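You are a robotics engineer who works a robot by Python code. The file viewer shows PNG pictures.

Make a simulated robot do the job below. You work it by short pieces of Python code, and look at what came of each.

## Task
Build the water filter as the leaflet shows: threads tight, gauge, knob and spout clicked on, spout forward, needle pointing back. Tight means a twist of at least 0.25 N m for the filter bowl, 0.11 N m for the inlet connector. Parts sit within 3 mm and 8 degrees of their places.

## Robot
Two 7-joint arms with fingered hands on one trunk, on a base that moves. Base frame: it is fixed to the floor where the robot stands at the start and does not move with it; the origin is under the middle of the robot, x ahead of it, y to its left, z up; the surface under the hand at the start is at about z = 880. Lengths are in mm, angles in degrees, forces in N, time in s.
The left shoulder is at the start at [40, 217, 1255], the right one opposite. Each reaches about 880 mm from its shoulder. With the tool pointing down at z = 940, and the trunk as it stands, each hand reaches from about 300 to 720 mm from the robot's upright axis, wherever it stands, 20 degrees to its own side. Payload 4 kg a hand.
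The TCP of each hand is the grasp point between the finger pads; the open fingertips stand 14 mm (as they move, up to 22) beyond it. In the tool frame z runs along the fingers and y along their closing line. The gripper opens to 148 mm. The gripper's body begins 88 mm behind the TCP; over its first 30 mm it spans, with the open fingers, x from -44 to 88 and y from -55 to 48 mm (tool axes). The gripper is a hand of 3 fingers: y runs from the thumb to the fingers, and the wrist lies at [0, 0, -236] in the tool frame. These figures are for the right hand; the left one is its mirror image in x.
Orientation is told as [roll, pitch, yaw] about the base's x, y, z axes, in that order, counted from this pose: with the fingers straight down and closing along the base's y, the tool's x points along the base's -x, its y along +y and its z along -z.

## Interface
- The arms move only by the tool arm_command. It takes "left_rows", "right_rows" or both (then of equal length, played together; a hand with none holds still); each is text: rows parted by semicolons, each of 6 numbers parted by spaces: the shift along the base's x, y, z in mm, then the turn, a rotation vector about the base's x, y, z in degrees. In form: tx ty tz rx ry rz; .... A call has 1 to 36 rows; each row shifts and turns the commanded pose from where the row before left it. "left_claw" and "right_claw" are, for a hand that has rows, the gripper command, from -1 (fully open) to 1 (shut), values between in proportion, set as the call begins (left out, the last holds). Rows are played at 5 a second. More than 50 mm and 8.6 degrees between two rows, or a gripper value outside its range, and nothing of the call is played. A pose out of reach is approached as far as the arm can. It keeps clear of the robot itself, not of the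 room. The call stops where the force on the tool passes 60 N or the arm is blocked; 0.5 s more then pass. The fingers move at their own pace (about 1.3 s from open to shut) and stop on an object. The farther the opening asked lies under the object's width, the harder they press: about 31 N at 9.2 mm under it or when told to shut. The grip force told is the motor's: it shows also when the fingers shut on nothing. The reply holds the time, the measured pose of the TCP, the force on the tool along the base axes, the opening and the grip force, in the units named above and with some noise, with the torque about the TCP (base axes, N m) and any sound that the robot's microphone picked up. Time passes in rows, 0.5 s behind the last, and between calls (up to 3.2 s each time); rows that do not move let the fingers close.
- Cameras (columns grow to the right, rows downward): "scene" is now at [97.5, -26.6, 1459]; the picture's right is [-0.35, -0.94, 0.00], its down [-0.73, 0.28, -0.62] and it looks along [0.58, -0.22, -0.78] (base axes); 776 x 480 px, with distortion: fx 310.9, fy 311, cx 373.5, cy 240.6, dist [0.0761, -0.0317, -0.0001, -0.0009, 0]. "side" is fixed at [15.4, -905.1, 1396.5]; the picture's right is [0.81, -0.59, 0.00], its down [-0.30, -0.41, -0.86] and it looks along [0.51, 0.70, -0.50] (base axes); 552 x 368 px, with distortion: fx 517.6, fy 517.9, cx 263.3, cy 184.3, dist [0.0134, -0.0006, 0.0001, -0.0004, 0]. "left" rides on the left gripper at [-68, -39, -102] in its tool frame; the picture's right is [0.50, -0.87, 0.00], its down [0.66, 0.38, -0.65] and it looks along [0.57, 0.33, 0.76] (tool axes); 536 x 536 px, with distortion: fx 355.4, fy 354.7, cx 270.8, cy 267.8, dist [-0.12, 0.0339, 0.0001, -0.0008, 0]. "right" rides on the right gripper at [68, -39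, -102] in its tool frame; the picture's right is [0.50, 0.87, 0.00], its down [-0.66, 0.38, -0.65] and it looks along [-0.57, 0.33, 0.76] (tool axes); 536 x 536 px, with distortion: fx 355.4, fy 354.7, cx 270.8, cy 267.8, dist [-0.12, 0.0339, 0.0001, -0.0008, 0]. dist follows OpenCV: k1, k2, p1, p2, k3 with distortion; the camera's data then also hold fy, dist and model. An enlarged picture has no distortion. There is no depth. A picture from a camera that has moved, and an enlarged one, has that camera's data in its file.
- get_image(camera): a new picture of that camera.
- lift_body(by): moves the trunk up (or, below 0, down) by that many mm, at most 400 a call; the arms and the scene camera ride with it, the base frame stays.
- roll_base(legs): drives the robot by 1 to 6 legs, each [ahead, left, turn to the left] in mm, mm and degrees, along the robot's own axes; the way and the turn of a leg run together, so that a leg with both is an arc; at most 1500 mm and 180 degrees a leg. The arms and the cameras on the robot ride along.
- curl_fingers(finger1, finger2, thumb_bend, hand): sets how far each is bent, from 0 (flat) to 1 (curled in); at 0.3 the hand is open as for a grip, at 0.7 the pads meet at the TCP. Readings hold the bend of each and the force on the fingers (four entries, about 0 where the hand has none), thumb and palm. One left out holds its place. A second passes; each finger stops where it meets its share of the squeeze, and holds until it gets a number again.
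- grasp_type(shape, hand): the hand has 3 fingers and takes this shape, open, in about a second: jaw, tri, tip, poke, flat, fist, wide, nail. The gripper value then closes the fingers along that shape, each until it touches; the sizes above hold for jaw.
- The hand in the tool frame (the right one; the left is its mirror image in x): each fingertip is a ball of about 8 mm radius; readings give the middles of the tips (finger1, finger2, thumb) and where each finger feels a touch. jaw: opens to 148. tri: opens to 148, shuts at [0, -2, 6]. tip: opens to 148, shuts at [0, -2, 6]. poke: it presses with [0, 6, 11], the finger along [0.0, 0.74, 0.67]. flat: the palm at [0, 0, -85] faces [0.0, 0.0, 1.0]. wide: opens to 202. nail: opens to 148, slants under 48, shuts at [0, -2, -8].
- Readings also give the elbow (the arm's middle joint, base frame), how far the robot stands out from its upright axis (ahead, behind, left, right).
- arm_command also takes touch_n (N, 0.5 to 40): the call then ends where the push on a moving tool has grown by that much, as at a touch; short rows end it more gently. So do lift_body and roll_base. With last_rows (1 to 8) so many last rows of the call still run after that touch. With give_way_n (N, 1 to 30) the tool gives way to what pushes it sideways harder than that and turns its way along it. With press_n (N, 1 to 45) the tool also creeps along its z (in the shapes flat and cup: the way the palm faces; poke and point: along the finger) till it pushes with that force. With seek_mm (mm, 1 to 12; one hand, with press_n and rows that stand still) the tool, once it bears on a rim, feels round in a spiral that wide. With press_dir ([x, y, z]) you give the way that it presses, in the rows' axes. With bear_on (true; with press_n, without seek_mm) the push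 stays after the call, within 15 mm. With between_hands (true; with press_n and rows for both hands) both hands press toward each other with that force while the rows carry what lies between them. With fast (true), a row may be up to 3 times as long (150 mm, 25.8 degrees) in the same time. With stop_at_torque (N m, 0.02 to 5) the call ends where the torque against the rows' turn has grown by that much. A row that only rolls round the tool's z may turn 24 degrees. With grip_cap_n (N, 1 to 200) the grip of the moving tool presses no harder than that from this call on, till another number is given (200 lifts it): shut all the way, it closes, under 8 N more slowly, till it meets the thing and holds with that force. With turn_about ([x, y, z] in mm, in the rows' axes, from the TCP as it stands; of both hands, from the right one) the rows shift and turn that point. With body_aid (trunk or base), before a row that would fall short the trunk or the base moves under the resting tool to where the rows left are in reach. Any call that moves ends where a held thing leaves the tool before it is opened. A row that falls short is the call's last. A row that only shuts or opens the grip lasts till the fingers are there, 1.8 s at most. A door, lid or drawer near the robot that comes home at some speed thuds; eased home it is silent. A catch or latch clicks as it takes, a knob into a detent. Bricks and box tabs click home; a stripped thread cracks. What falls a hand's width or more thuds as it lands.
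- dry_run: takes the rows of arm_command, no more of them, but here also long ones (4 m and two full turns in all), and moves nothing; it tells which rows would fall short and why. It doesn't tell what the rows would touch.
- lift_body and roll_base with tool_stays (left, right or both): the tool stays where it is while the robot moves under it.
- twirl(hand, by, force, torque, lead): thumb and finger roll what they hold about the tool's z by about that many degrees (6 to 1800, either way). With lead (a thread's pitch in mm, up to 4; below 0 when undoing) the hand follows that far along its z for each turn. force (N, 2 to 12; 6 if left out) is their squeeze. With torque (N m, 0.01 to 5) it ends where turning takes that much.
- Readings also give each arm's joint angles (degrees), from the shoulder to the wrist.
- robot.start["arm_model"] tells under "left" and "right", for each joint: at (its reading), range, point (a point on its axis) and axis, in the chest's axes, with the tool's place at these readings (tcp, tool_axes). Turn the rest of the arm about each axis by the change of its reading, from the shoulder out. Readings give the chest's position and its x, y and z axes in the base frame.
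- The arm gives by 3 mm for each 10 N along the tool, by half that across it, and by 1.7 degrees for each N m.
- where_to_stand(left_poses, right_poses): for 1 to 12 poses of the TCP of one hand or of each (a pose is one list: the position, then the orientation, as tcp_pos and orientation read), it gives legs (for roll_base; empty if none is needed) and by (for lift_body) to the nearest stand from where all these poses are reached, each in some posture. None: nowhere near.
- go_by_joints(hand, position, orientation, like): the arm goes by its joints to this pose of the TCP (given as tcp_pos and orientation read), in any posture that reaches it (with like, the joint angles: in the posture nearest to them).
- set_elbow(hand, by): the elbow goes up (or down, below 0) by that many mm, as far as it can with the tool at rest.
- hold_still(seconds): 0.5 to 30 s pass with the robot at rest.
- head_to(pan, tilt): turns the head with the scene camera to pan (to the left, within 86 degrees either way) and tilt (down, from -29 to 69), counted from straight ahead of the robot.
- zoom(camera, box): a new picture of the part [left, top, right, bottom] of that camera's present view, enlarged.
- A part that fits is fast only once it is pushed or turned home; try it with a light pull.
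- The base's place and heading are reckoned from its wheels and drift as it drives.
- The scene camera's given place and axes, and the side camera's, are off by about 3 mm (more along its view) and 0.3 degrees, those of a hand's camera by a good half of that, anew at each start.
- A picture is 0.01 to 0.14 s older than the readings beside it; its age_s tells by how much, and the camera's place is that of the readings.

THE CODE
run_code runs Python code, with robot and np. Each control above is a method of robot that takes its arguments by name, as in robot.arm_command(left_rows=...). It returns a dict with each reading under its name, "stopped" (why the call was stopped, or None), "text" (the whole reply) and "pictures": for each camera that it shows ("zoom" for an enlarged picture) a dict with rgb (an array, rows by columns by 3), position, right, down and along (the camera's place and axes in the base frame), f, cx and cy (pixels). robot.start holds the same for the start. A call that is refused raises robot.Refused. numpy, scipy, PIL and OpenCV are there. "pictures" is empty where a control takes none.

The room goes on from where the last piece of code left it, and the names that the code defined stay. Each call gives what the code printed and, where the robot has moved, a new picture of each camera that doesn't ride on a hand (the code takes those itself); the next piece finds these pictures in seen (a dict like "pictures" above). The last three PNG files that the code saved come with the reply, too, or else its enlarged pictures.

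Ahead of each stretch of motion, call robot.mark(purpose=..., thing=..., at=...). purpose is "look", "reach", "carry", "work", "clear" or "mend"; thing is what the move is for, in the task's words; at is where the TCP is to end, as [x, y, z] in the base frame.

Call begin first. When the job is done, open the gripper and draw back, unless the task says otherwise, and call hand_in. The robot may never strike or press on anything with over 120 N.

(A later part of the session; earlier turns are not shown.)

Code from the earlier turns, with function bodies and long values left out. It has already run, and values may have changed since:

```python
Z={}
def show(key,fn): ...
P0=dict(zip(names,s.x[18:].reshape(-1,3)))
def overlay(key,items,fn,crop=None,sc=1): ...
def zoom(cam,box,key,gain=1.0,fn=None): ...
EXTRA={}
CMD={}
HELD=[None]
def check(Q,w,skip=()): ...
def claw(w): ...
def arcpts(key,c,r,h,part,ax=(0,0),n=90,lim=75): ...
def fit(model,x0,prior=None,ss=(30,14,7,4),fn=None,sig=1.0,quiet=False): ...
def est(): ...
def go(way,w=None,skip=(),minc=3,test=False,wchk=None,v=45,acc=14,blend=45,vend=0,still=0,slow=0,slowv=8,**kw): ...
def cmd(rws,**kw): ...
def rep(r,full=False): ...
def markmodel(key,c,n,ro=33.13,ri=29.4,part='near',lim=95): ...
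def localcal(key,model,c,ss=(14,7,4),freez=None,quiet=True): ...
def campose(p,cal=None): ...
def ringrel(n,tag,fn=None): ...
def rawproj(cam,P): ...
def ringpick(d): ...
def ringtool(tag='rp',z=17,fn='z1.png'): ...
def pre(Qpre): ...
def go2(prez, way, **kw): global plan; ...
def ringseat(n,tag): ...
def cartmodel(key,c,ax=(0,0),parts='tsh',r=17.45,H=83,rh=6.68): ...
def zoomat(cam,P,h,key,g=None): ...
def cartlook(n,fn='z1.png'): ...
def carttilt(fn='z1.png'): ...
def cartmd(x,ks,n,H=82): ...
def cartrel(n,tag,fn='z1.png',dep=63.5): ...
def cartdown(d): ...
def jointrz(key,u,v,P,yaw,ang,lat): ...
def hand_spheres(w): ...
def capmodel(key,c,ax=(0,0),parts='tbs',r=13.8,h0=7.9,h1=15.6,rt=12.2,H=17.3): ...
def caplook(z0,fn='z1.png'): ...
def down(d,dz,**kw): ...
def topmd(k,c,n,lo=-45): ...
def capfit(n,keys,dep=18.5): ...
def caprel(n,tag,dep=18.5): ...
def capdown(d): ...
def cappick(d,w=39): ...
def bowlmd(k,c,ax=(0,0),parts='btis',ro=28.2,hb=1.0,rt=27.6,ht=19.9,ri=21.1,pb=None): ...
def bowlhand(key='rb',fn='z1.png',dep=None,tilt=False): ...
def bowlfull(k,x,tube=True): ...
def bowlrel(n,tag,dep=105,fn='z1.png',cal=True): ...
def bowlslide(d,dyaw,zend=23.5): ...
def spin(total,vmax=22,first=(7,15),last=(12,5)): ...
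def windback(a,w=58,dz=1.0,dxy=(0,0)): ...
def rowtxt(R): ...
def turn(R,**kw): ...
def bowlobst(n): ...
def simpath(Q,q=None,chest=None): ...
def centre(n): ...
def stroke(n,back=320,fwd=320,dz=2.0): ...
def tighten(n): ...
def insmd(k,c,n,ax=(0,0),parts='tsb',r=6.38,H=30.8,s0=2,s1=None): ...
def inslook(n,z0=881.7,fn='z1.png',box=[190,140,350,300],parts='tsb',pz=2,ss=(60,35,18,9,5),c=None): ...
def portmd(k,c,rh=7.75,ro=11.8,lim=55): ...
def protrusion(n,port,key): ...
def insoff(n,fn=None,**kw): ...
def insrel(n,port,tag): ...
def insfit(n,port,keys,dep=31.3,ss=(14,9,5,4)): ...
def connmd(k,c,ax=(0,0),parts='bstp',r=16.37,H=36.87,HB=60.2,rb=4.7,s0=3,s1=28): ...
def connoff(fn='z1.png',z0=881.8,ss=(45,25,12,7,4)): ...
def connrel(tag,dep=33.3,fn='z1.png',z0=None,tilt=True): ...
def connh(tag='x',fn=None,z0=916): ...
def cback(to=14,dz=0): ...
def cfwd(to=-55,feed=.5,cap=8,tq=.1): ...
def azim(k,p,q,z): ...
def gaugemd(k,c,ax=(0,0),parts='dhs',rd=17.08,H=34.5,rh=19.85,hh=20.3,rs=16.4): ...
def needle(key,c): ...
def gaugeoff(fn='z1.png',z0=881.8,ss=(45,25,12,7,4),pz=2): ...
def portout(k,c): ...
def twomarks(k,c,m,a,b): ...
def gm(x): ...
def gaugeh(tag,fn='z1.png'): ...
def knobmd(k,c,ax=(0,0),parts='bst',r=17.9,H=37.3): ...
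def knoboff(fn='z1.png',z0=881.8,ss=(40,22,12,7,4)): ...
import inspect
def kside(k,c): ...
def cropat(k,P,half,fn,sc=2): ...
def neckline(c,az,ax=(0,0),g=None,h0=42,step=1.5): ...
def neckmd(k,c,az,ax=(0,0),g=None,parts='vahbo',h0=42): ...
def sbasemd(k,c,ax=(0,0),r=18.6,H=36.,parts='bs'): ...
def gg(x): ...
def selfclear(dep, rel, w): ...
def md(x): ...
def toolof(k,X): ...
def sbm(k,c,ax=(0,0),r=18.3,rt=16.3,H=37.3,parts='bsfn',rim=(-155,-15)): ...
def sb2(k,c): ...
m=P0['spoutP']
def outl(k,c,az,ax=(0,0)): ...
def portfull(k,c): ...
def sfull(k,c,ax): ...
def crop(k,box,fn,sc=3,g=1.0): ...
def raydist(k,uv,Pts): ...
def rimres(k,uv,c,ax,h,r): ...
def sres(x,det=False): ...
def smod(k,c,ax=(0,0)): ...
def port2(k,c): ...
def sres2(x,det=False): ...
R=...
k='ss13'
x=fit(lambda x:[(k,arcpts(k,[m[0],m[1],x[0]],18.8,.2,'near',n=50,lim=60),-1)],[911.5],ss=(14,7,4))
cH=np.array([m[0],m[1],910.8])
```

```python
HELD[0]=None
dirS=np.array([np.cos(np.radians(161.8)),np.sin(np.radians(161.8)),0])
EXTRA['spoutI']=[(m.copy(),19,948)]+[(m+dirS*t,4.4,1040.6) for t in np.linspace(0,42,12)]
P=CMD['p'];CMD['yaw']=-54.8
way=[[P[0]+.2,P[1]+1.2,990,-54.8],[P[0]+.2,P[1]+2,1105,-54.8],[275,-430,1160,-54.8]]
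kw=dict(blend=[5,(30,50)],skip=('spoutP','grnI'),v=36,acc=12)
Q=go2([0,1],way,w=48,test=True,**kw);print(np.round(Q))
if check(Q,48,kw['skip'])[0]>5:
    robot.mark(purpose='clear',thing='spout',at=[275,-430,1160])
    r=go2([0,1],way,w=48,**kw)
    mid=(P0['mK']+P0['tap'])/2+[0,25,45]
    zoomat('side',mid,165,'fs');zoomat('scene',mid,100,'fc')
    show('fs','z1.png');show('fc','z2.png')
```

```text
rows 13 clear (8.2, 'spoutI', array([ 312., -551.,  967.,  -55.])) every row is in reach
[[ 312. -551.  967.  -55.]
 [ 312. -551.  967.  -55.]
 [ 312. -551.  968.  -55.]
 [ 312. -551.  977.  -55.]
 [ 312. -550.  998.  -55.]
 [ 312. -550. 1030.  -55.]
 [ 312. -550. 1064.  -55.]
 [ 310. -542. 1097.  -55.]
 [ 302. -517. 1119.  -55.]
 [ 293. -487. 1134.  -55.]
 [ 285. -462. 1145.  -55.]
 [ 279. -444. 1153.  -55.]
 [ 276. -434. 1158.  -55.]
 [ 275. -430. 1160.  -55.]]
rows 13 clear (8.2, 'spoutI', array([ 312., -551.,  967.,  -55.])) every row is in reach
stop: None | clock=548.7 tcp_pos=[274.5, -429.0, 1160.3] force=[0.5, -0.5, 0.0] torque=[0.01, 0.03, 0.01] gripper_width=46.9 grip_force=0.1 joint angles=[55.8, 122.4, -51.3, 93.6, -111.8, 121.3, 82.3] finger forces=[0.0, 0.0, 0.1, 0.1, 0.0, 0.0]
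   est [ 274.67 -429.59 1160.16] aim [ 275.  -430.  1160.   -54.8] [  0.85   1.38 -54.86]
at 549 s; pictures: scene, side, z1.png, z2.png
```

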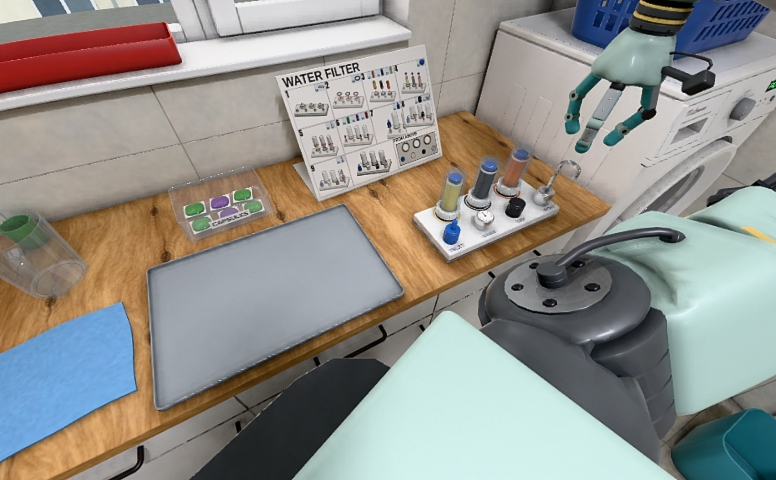

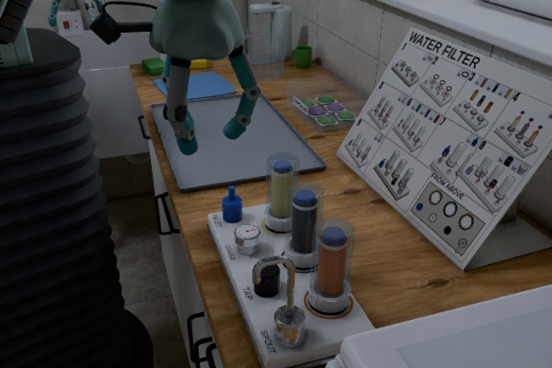

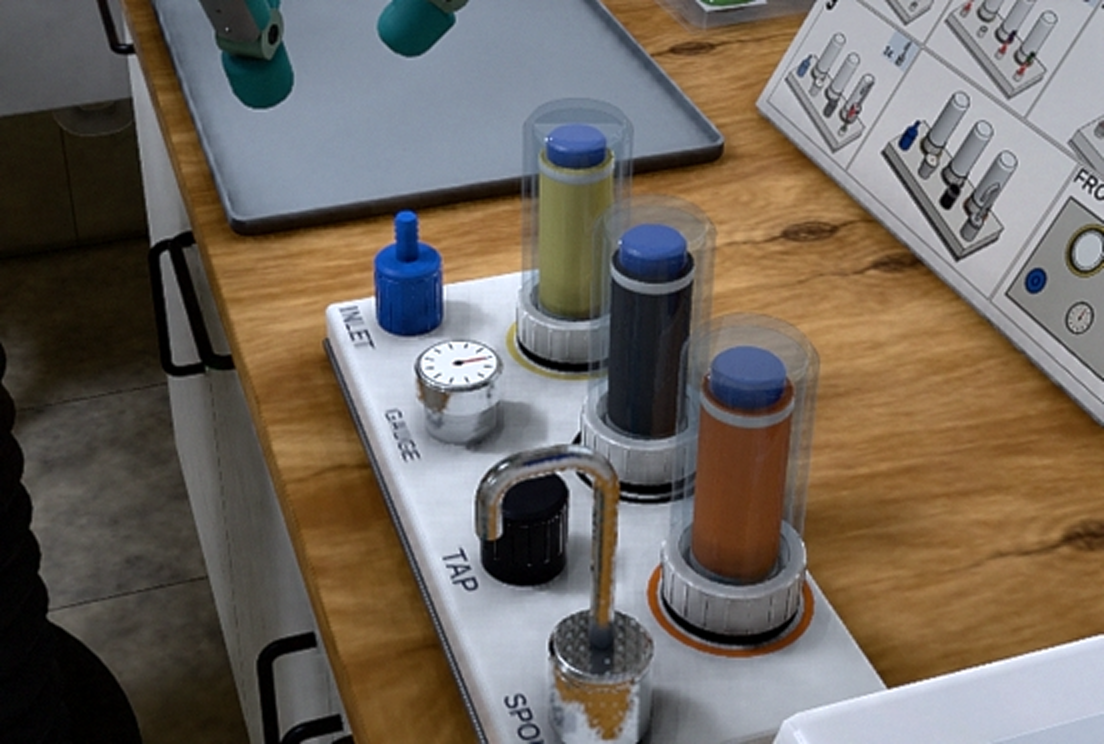

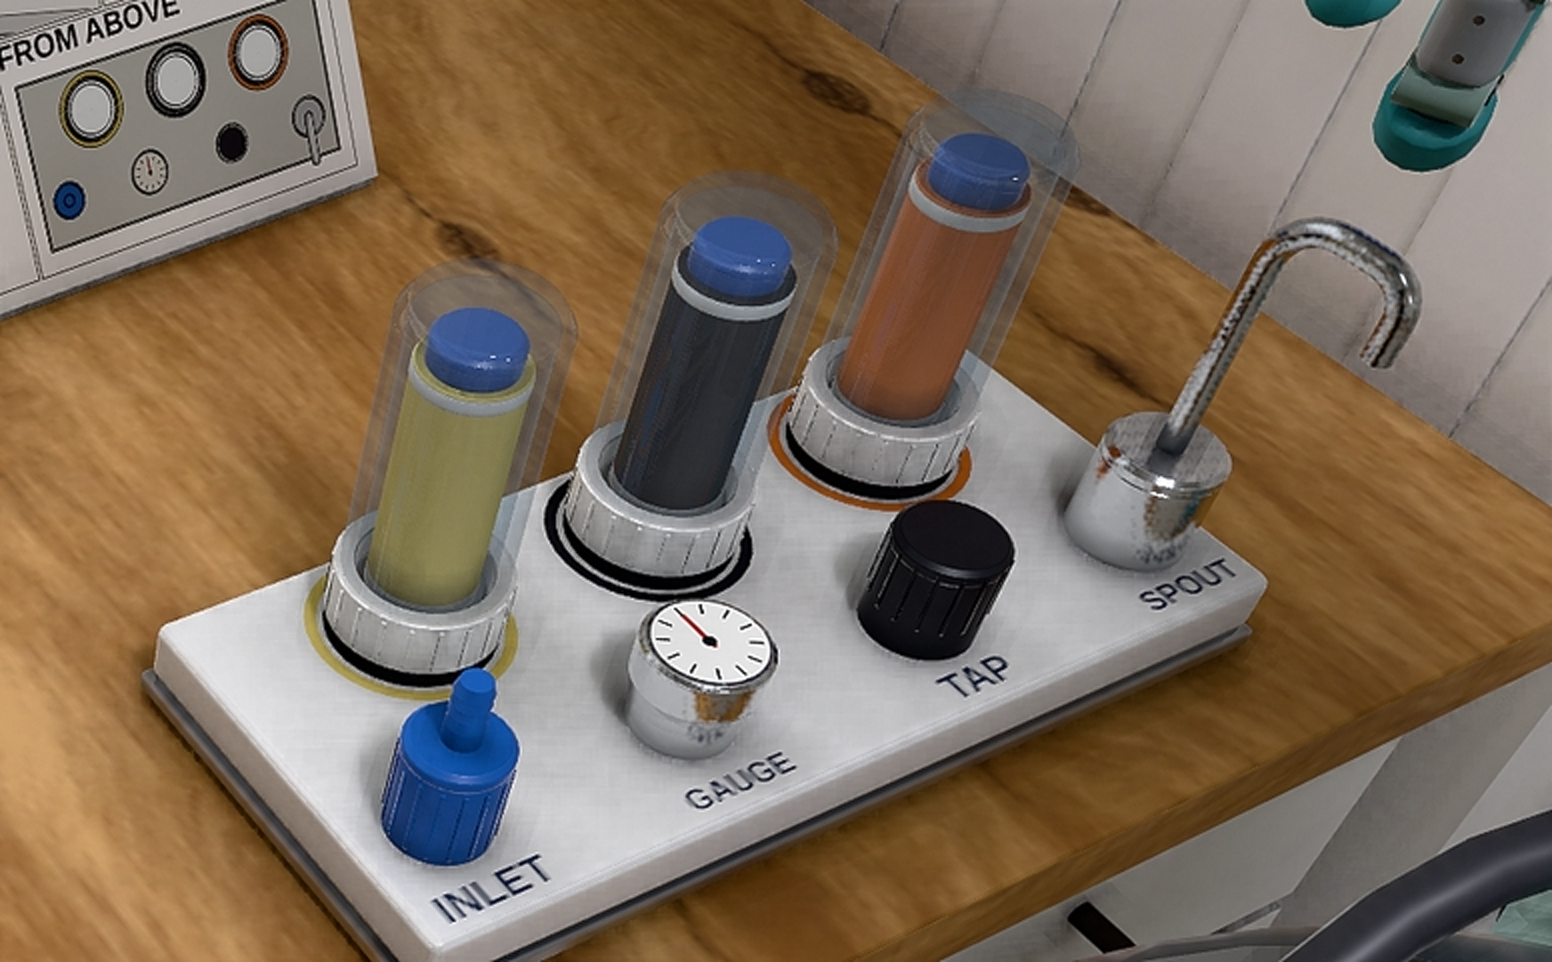

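```python
zoomat('side',m+[-15,5,50],90,'fs2');zoomat('scene',m+[-15,5,50],55,'fc2');zoomat('scene',P0['gaugeP']+[0,0,17],20,'fg')
for k in ('fs2','fc2'):
    print(localcal(k,lambda k,c:[(k,arcpts(k,c,18.8,.2,'near',n=50,lim=65),-1)]+neckmd(k,c,161.8,parts='v'),cH,ss=(14,8,5,4),freez=False,quiet=False))
x=fit(lambda x:neckmd('fs2',cH,x[0],x[1:3])+neckmd('fc2',cH,x[0],x[1:3]),[161.8,0,0],ss=(10,6,4),fn='z1.png');print('spout az, tilt',x)
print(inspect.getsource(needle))
try: print('needle',needle('fg',P0['gaugeP']+[0,0,17]))
except Exception as e: print(e)
show('fg','z3.png')
```

```text
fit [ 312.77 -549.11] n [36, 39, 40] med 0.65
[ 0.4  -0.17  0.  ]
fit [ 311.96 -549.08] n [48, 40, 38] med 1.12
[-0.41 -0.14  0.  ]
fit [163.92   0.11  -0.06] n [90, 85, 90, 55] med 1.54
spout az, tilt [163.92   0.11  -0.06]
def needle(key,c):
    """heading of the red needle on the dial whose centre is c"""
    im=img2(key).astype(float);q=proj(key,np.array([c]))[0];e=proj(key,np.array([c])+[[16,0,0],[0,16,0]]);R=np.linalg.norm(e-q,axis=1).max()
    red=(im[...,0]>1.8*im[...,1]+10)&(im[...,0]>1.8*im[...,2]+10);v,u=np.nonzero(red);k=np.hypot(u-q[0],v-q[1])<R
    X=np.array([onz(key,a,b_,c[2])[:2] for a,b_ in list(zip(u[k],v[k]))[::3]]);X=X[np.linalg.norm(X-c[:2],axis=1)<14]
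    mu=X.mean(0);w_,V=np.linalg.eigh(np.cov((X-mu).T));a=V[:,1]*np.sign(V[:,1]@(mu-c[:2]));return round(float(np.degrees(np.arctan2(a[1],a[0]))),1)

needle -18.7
at 549 s; pictures: z1.png, z1_1.png, z3.png
```

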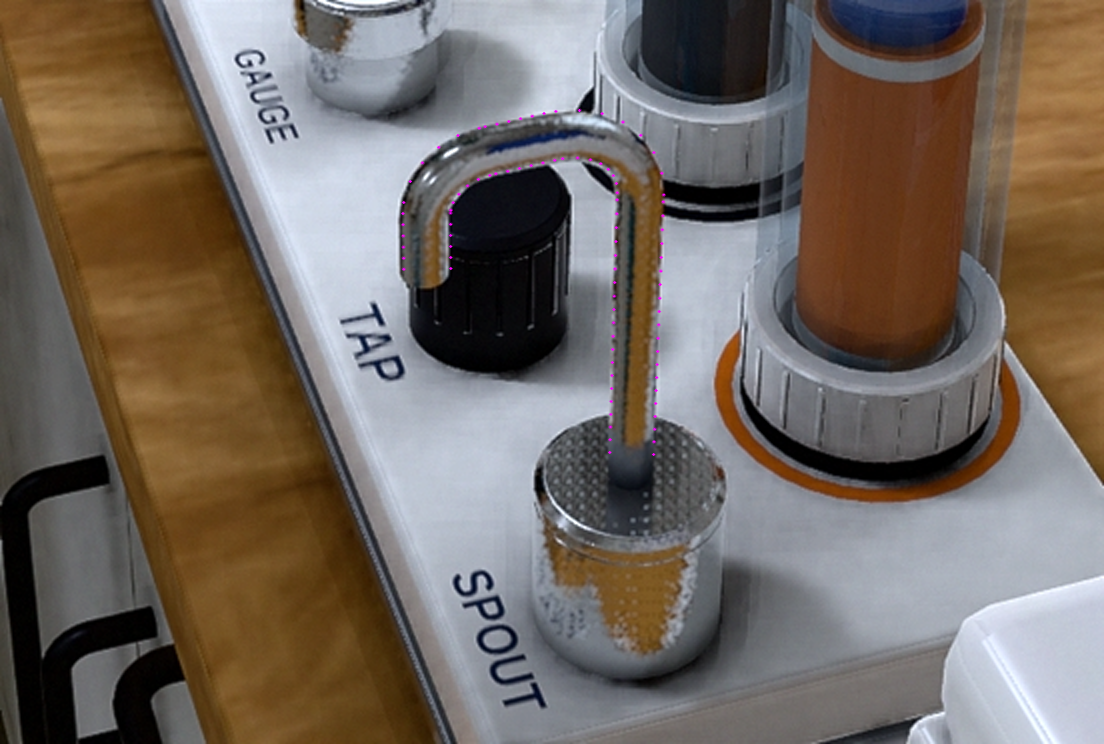

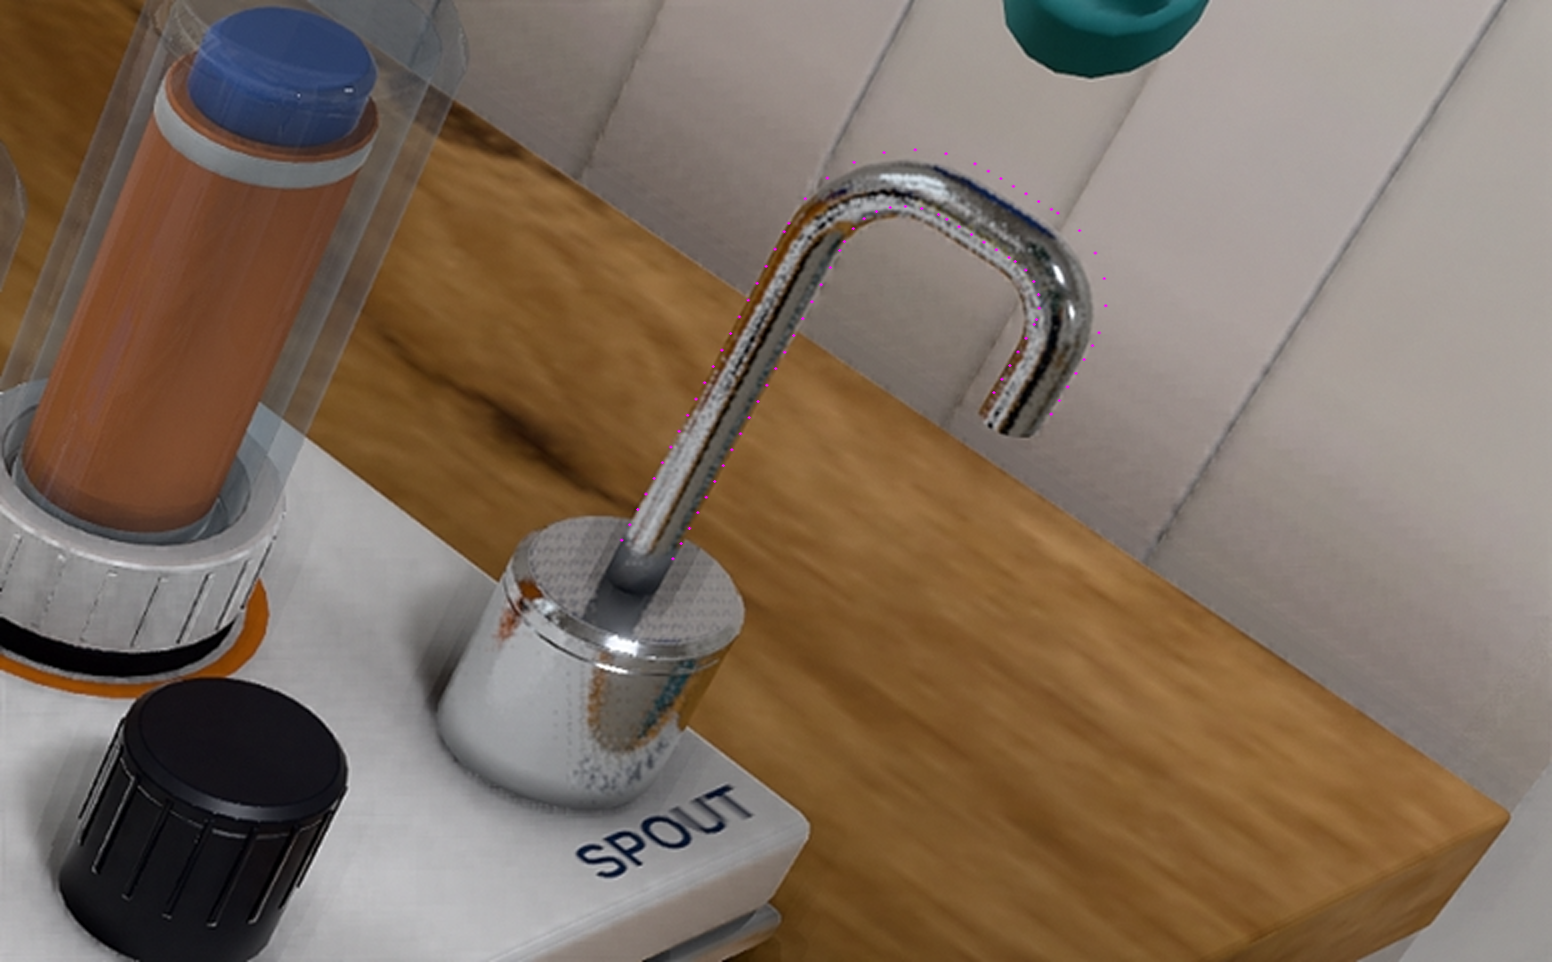

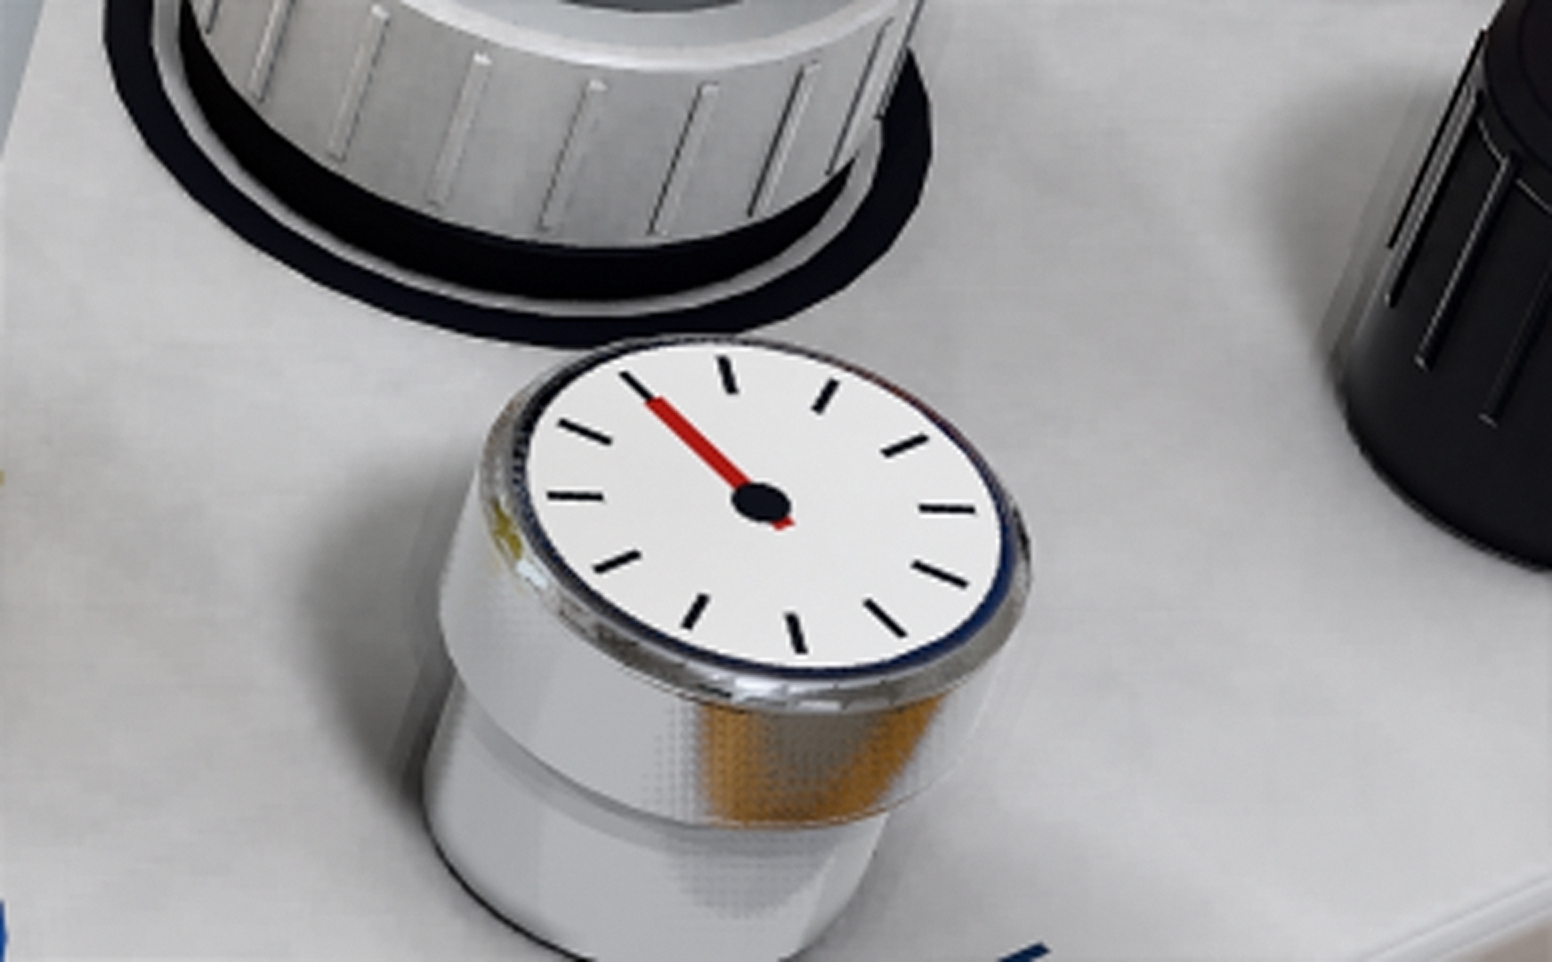

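Request:
hand_in()

```text
Handed in.
```

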